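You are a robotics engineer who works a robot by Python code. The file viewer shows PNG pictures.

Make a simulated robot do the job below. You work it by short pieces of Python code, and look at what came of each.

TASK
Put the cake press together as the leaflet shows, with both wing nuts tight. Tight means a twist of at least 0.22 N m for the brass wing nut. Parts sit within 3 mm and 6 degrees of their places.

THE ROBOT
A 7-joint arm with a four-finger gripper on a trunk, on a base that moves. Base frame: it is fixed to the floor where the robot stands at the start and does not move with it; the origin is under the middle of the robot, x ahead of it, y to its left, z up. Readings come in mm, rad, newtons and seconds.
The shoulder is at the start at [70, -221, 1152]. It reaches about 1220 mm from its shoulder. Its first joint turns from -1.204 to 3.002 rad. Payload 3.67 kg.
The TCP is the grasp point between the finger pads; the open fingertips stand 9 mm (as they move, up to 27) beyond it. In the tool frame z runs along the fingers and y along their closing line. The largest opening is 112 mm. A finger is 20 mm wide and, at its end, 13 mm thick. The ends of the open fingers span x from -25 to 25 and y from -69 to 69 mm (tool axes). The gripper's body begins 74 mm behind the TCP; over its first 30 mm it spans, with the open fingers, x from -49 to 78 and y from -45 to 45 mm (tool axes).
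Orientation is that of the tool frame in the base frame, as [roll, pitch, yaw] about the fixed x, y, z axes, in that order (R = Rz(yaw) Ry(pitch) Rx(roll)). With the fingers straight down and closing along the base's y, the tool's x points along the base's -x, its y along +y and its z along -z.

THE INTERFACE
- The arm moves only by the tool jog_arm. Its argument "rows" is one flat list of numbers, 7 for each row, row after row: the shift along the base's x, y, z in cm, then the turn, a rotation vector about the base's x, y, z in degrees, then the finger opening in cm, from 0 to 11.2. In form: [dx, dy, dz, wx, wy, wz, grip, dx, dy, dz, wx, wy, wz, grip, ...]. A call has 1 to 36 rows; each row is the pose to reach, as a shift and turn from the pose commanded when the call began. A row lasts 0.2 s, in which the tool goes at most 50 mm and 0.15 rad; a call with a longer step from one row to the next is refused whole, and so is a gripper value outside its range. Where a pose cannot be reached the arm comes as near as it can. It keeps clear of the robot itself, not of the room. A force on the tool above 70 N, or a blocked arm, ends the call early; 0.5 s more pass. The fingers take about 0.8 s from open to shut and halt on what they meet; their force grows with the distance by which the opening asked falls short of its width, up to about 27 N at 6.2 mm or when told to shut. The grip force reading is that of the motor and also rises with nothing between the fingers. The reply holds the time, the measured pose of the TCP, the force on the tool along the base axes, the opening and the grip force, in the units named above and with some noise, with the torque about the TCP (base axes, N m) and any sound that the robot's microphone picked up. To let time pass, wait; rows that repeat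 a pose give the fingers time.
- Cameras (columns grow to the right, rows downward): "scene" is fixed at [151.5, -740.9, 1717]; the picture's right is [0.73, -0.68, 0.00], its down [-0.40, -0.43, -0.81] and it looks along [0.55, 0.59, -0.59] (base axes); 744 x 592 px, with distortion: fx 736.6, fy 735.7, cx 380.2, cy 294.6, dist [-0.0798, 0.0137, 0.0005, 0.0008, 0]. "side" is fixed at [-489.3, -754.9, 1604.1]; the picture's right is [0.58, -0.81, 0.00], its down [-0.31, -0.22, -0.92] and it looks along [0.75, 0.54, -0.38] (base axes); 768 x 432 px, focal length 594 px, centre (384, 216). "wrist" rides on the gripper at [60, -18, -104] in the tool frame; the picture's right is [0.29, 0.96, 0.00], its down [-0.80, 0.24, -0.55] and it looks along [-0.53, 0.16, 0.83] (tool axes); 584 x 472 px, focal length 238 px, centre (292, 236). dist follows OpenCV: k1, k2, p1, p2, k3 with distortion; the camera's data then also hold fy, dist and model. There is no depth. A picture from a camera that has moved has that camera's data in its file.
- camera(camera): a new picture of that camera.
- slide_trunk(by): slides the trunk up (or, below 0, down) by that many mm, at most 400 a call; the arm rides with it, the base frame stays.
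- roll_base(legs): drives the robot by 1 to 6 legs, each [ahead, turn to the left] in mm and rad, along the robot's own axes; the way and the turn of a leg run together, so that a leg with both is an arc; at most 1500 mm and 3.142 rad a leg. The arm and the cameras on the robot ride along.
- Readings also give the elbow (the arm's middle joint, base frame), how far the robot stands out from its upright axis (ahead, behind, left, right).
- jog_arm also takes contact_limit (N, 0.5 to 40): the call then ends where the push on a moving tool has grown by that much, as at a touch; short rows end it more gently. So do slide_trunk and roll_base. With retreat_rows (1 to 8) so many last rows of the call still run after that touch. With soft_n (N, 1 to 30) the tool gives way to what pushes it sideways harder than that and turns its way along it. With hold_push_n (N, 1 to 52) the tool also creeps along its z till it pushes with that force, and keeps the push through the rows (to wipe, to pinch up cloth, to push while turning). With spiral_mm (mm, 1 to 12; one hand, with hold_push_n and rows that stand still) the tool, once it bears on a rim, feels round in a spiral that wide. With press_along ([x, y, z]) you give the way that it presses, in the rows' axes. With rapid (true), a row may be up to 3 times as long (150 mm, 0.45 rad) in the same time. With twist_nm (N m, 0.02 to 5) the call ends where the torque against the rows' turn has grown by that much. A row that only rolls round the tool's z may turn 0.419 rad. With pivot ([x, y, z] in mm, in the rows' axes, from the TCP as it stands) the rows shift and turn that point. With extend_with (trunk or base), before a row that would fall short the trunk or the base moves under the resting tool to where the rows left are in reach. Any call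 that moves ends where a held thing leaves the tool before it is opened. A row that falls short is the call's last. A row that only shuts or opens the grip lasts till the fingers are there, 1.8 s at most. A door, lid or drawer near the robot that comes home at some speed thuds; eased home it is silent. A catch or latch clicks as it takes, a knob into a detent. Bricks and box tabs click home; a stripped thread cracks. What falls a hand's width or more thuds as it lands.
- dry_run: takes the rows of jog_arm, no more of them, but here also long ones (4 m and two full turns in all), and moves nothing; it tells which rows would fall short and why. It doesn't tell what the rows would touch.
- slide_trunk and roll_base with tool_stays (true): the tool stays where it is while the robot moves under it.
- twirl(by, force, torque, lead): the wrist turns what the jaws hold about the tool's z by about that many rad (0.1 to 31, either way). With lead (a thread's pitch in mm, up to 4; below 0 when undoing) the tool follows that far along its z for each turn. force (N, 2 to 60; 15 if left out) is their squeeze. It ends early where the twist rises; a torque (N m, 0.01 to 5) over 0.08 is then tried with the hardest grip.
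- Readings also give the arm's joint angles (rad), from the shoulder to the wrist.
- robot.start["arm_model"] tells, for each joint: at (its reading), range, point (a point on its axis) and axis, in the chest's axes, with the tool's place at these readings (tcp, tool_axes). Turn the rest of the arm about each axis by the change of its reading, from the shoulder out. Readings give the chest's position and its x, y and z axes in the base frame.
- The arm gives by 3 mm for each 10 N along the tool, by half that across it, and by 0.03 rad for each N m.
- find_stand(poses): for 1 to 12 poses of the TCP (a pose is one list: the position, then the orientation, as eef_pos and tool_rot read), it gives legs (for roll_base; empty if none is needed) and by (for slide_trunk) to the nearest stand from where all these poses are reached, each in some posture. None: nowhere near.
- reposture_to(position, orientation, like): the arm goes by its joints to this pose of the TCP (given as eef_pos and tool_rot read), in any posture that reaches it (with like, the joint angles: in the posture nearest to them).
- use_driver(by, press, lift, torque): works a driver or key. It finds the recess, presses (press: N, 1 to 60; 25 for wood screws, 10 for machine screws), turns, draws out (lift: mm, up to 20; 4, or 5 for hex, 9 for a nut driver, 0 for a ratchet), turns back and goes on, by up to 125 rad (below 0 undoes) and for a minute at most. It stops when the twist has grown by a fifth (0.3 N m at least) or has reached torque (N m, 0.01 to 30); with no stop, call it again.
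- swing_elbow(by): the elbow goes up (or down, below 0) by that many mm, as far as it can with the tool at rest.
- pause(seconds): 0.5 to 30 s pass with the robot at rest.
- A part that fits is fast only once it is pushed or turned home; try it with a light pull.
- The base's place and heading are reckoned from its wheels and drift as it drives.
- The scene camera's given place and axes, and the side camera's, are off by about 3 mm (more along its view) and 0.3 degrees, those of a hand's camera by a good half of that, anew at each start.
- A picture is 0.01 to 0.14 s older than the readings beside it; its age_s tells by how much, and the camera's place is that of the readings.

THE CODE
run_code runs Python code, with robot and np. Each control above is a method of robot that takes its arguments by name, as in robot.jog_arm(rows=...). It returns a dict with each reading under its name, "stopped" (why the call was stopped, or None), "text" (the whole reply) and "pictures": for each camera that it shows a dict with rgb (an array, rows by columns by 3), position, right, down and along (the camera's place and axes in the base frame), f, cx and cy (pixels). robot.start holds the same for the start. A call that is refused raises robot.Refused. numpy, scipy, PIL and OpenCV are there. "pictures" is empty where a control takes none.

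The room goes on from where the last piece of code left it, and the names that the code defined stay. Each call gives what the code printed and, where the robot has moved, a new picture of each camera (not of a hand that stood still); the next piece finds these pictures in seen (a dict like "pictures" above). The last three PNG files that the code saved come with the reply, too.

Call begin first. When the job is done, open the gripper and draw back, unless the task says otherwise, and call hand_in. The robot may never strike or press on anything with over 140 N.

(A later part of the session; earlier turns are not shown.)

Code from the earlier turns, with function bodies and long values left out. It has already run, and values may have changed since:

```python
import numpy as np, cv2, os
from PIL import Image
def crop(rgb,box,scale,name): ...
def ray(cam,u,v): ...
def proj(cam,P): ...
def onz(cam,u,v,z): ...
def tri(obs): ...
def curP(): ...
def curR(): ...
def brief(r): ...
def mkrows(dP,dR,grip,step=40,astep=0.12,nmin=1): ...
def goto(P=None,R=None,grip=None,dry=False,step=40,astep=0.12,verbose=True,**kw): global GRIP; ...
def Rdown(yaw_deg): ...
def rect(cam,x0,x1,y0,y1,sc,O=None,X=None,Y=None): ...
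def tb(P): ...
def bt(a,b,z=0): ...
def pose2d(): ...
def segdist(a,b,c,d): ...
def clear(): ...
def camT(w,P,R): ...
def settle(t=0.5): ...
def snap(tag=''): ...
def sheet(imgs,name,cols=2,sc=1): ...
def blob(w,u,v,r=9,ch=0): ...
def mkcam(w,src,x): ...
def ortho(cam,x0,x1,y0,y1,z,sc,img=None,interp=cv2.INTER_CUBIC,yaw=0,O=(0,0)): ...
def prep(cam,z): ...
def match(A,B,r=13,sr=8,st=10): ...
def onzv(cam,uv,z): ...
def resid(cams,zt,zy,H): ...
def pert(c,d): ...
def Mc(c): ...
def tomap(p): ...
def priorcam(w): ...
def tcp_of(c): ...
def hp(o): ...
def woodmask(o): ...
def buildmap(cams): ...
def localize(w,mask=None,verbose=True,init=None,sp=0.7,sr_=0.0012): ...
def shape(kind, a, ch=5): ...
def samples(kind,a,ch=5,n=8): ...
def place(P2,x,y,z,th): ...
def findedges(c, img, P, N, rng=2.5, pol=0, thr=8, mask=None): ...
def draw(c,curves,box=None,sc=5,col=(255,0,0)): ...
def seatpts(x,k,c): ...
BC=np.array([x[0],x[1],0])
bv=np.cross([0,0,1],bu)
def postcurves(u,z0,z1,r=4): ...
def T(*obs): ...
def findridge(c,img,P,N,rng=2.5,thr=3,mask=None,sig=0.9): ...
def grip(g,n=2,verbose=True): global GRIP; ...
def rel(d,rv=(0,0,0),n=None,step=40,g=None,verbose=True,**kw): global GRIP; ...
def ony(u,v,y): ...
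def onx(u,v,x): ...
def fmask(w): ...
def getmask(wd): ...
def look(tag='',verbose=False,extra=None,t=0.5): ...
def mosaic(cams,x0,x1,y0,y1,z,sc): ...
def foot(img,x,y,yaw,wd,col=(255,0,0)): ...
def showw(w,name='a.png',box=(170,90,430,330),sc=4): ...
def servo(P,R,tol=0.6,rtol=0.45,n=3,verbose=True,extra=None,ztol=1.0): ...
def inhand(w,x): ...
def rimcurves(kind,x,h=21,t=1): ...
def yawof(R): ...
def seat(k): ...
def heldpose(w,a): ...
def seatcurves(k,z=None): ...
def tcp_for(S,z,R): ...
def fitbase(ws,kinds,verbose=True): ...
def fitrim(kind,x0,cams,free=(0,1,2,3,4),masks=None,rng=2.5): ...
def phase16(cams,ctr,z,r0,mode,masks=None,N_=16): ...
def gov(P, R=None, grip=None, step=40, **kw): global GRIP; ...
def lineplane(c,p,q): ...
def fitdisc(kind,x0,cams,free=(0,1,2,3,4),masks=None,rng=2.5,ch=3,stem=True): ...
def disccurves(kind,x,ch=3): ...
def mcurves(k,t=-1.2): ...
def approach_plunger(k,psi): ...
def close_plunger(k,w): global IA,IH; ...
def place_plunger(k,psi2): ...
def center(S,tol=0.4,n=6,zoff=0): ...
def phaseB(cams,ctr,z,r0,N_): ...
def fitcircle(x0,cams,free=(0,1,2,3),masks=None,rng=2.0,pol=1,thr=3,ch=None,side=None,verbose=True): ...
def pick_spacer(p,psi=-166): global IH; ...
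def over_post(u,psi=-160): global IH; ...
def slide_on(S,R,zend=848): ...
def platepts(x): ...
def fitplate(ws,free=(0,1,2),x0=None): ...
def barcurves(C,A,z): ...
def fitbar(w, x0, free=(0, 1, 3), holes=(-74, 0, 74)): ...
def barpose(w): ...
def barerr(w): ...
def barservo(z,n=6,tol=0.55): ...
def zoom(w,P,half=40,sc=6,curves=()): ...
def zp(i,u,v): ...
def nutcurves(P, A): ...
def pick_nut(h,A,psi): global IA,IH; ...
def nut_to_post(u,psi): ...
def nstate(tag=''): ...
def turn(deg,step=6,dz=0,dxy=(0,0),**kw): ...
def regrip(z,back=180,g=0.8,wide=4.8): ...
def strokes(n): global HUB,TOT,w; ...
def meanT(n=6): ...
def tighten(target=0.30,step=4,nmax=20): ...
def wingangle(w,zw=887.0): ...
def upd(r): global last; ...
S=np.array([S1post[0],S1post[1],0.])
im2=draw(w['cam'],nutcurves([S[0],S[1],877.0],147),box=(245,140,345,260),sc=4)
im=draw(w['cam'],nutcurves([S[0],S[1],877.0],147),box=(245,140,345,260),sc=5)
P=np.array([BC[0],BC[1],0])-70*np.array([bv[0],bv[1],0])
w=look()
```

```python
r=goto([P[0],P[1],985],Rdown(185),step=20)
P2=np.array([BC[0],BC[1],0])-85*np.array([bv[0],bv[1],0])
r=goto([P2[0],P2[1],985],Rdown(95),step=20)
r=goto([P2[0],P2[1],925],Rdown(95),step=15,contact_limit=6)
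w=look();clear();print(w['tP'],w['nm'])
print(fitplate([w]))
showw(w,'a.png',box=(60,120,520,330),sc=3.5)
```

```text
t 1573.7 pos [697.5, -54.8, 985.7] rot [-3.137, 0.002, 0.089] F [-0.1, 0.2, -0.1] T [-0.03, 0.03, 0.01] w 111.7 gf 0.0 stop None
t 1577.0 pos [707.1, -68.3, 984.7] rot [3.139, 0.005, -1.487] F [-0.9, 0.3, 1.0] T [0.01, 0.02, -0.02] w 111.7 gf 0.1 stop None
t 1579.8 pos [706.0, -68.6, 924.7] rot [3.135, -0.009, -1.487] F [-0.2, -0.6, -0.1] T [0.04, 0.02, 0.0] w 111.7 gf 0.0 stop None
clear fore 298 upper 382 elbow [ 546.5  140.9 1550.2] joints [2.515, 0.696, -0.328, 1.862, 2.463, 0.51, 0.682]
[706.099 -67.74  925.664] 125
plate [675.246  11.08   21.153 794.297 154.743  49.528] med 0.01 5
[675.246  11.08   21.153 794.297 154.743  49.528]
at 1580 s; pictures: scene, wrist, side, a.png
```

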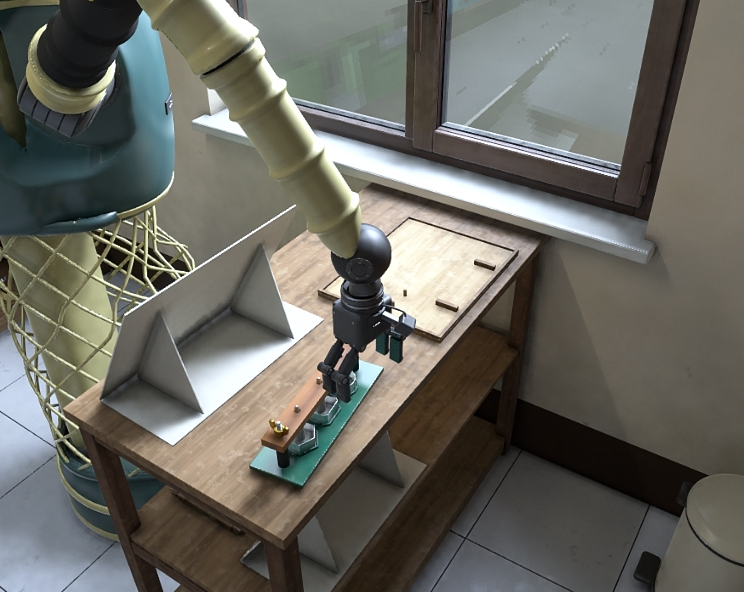

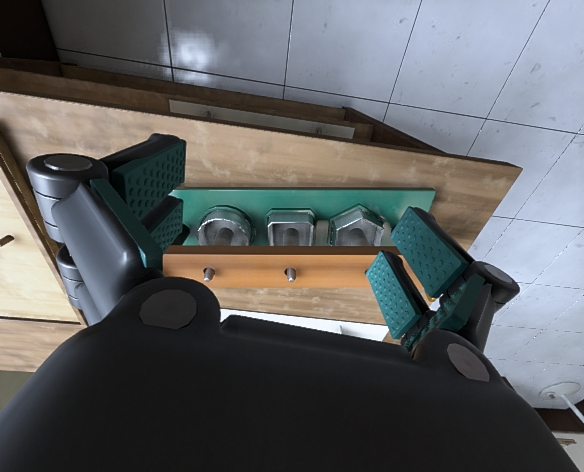

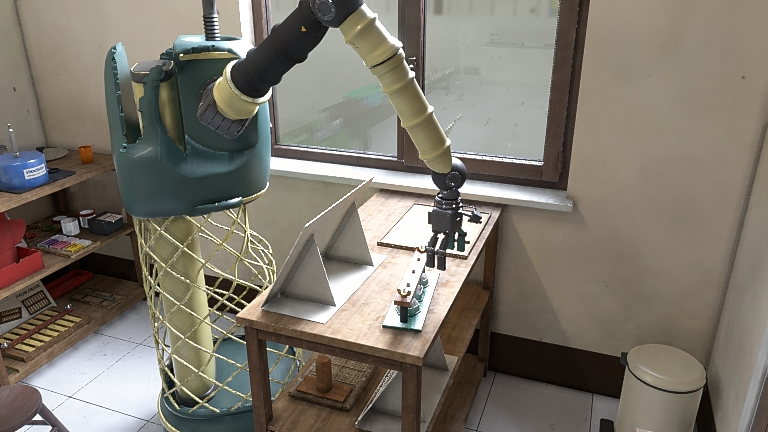

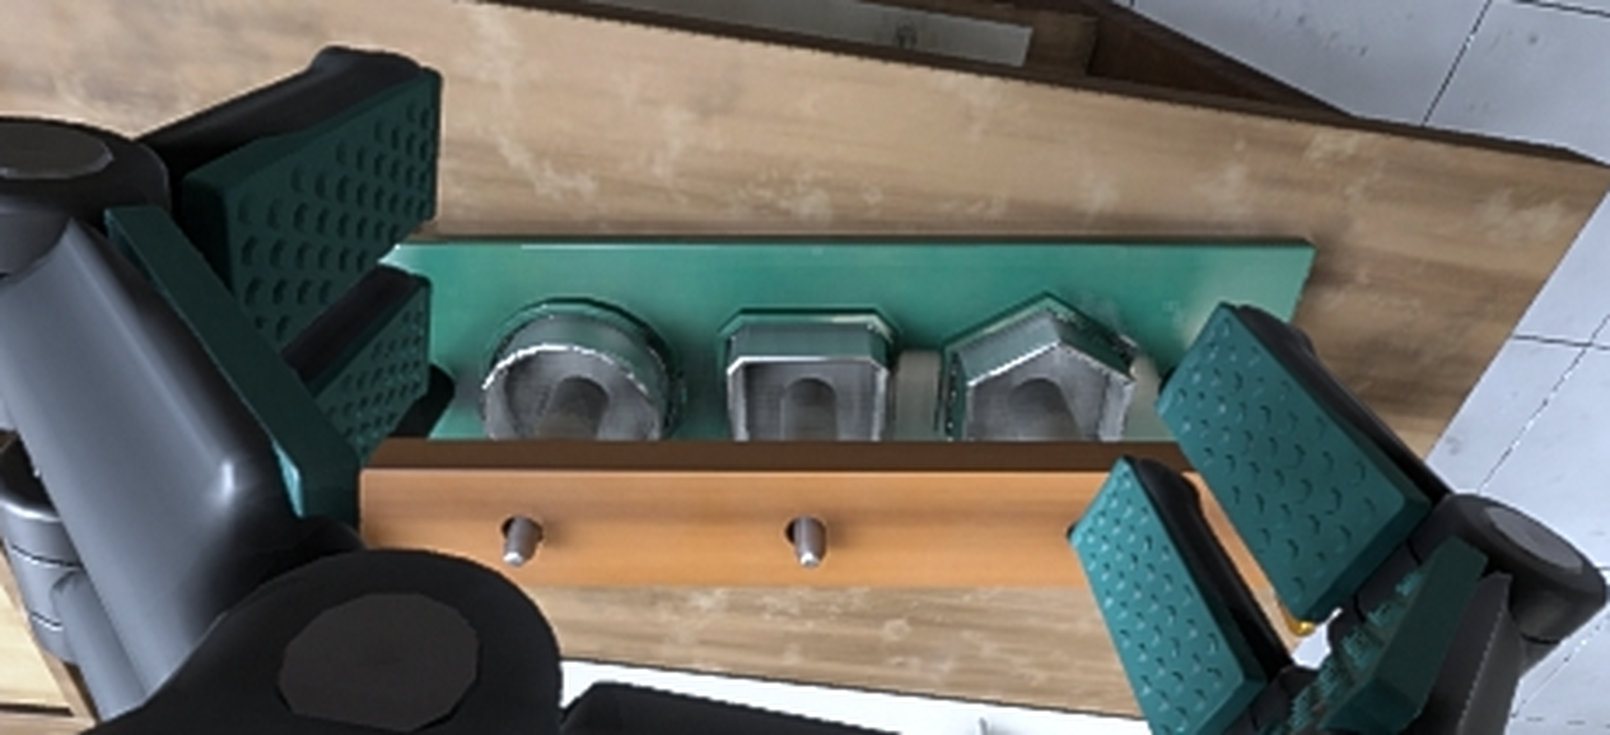

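```python
r=goto([P2[0],P2[1],1000],Rdown(95),step=20,contact_limit=8)
r=goto([P2[0]+40,P2[1]-10,1090],Rdown(95),step=20,contact_limit=8);clear()
settle(2.0)
sc_=robot.camera(camera='scene')['pictures']['scene'];sd_=robot.camera(camera='side')['pictures']['side']
crop(sc_['rgb'],(230,300,410,510),5,'a.png');crop(sd_['rgb'],(360,230,470,345),8,'b.png')
a=np.array(robot.start['pictures']['scene']['rgb']);b=sc_['rgb']
Image.fromarray(np.hstack([a,b])).save('c.png')
```

```text
t 1583.8 pos [706.8, -67.1, 1002.1] rot [-3.134, 0.005, -1.479] F [0.6, -0.1, 0.0] T [0.0, 0.04, -0.01] w 111.7 gf 0.0 stop None
t 1588.1 pos [745.3, -79.4, 1088.2] rot [-3.139, -0.002, -1.478] F [-0.1, 0.2, 0.4] T [0.01, 0.03, 0.02] w 111.7 gf 0.0 stop None
clear fore 403 upper 407 elbow [ 511.7  204.3 1621.5] joints [2.749, 0.628, -0.3, 1.82, 2.543, 0.798, 0.649]
at 1590 s; pictures: scene, wrist, side, a.png, b.png, c.png
```

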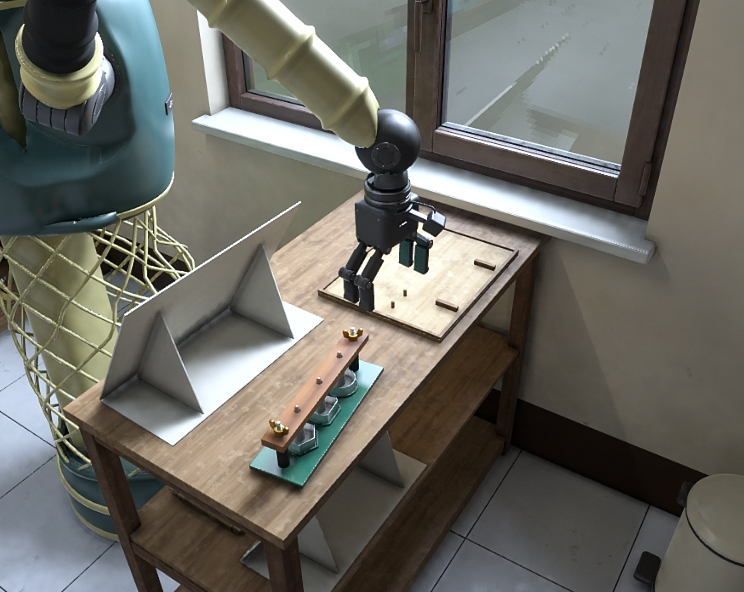

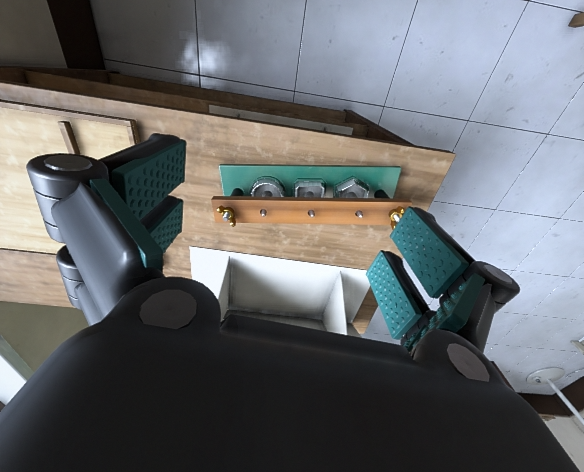

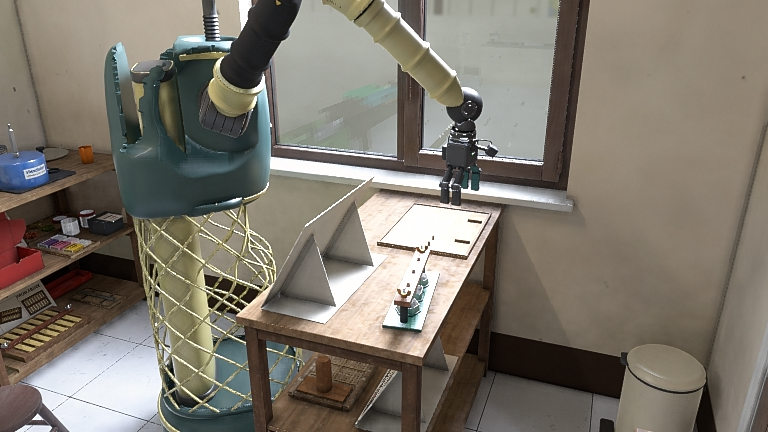

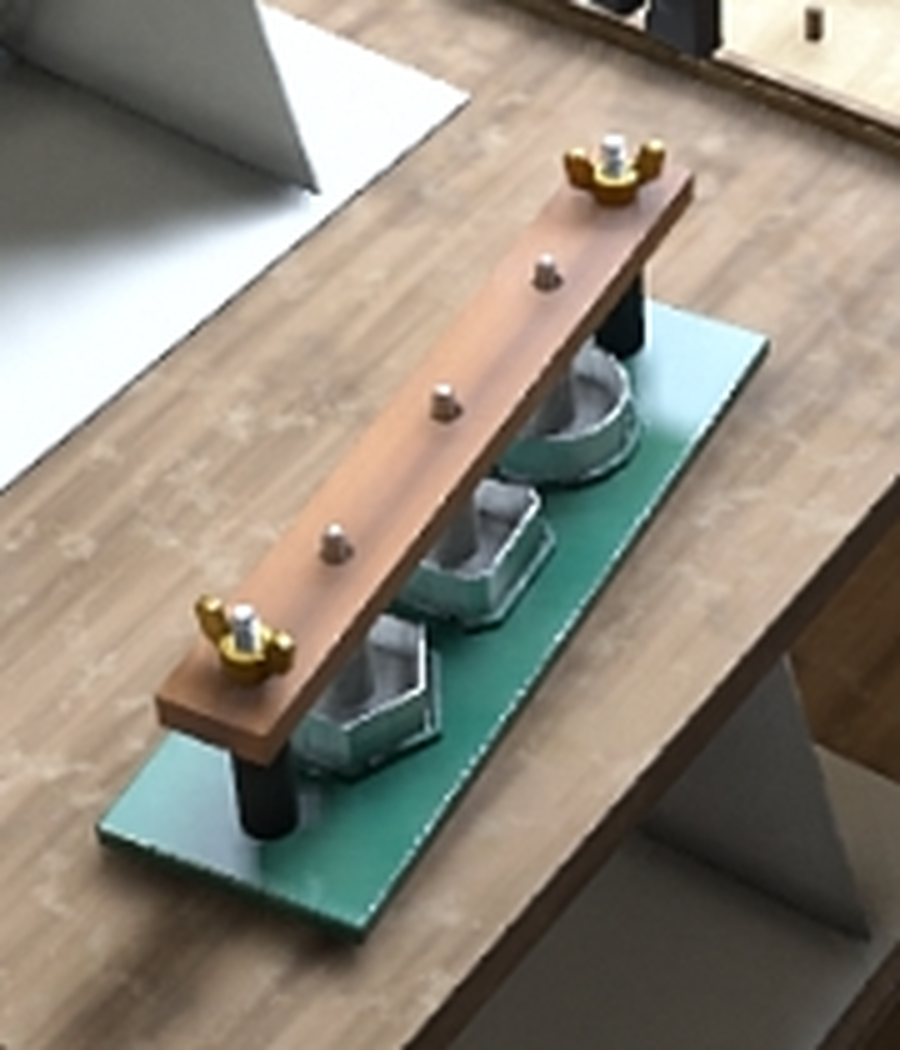

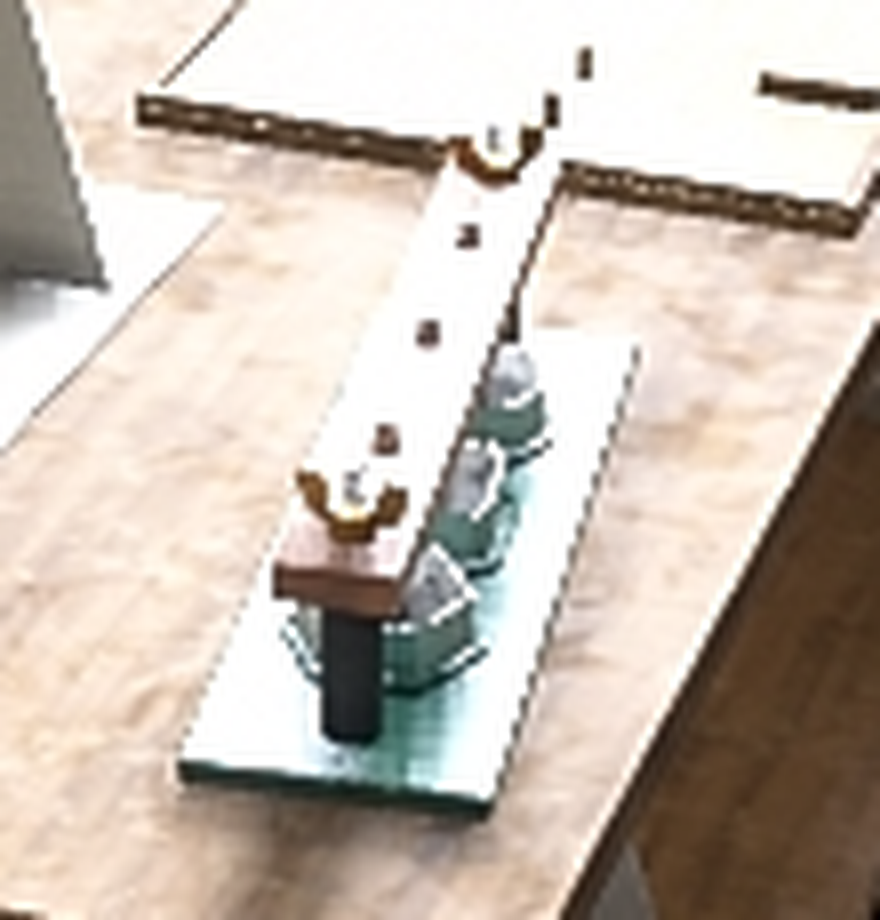

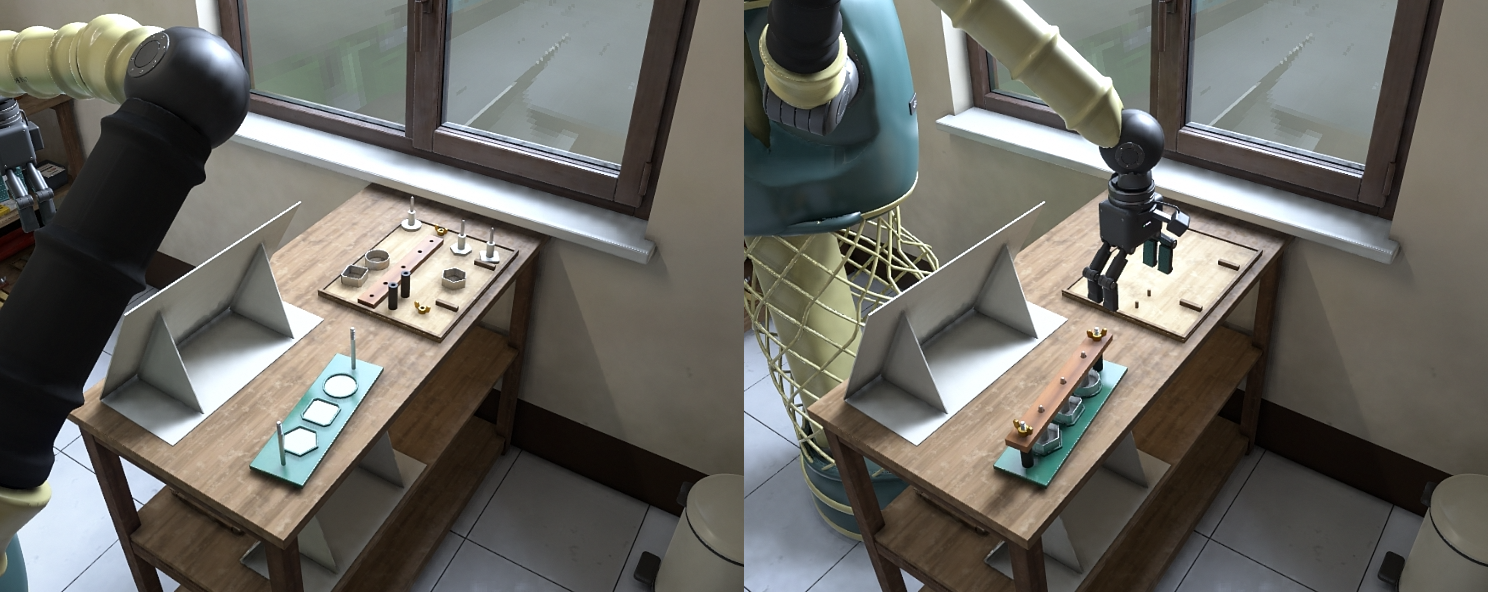

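Request:
hand_in()

```text
Handed in.
```

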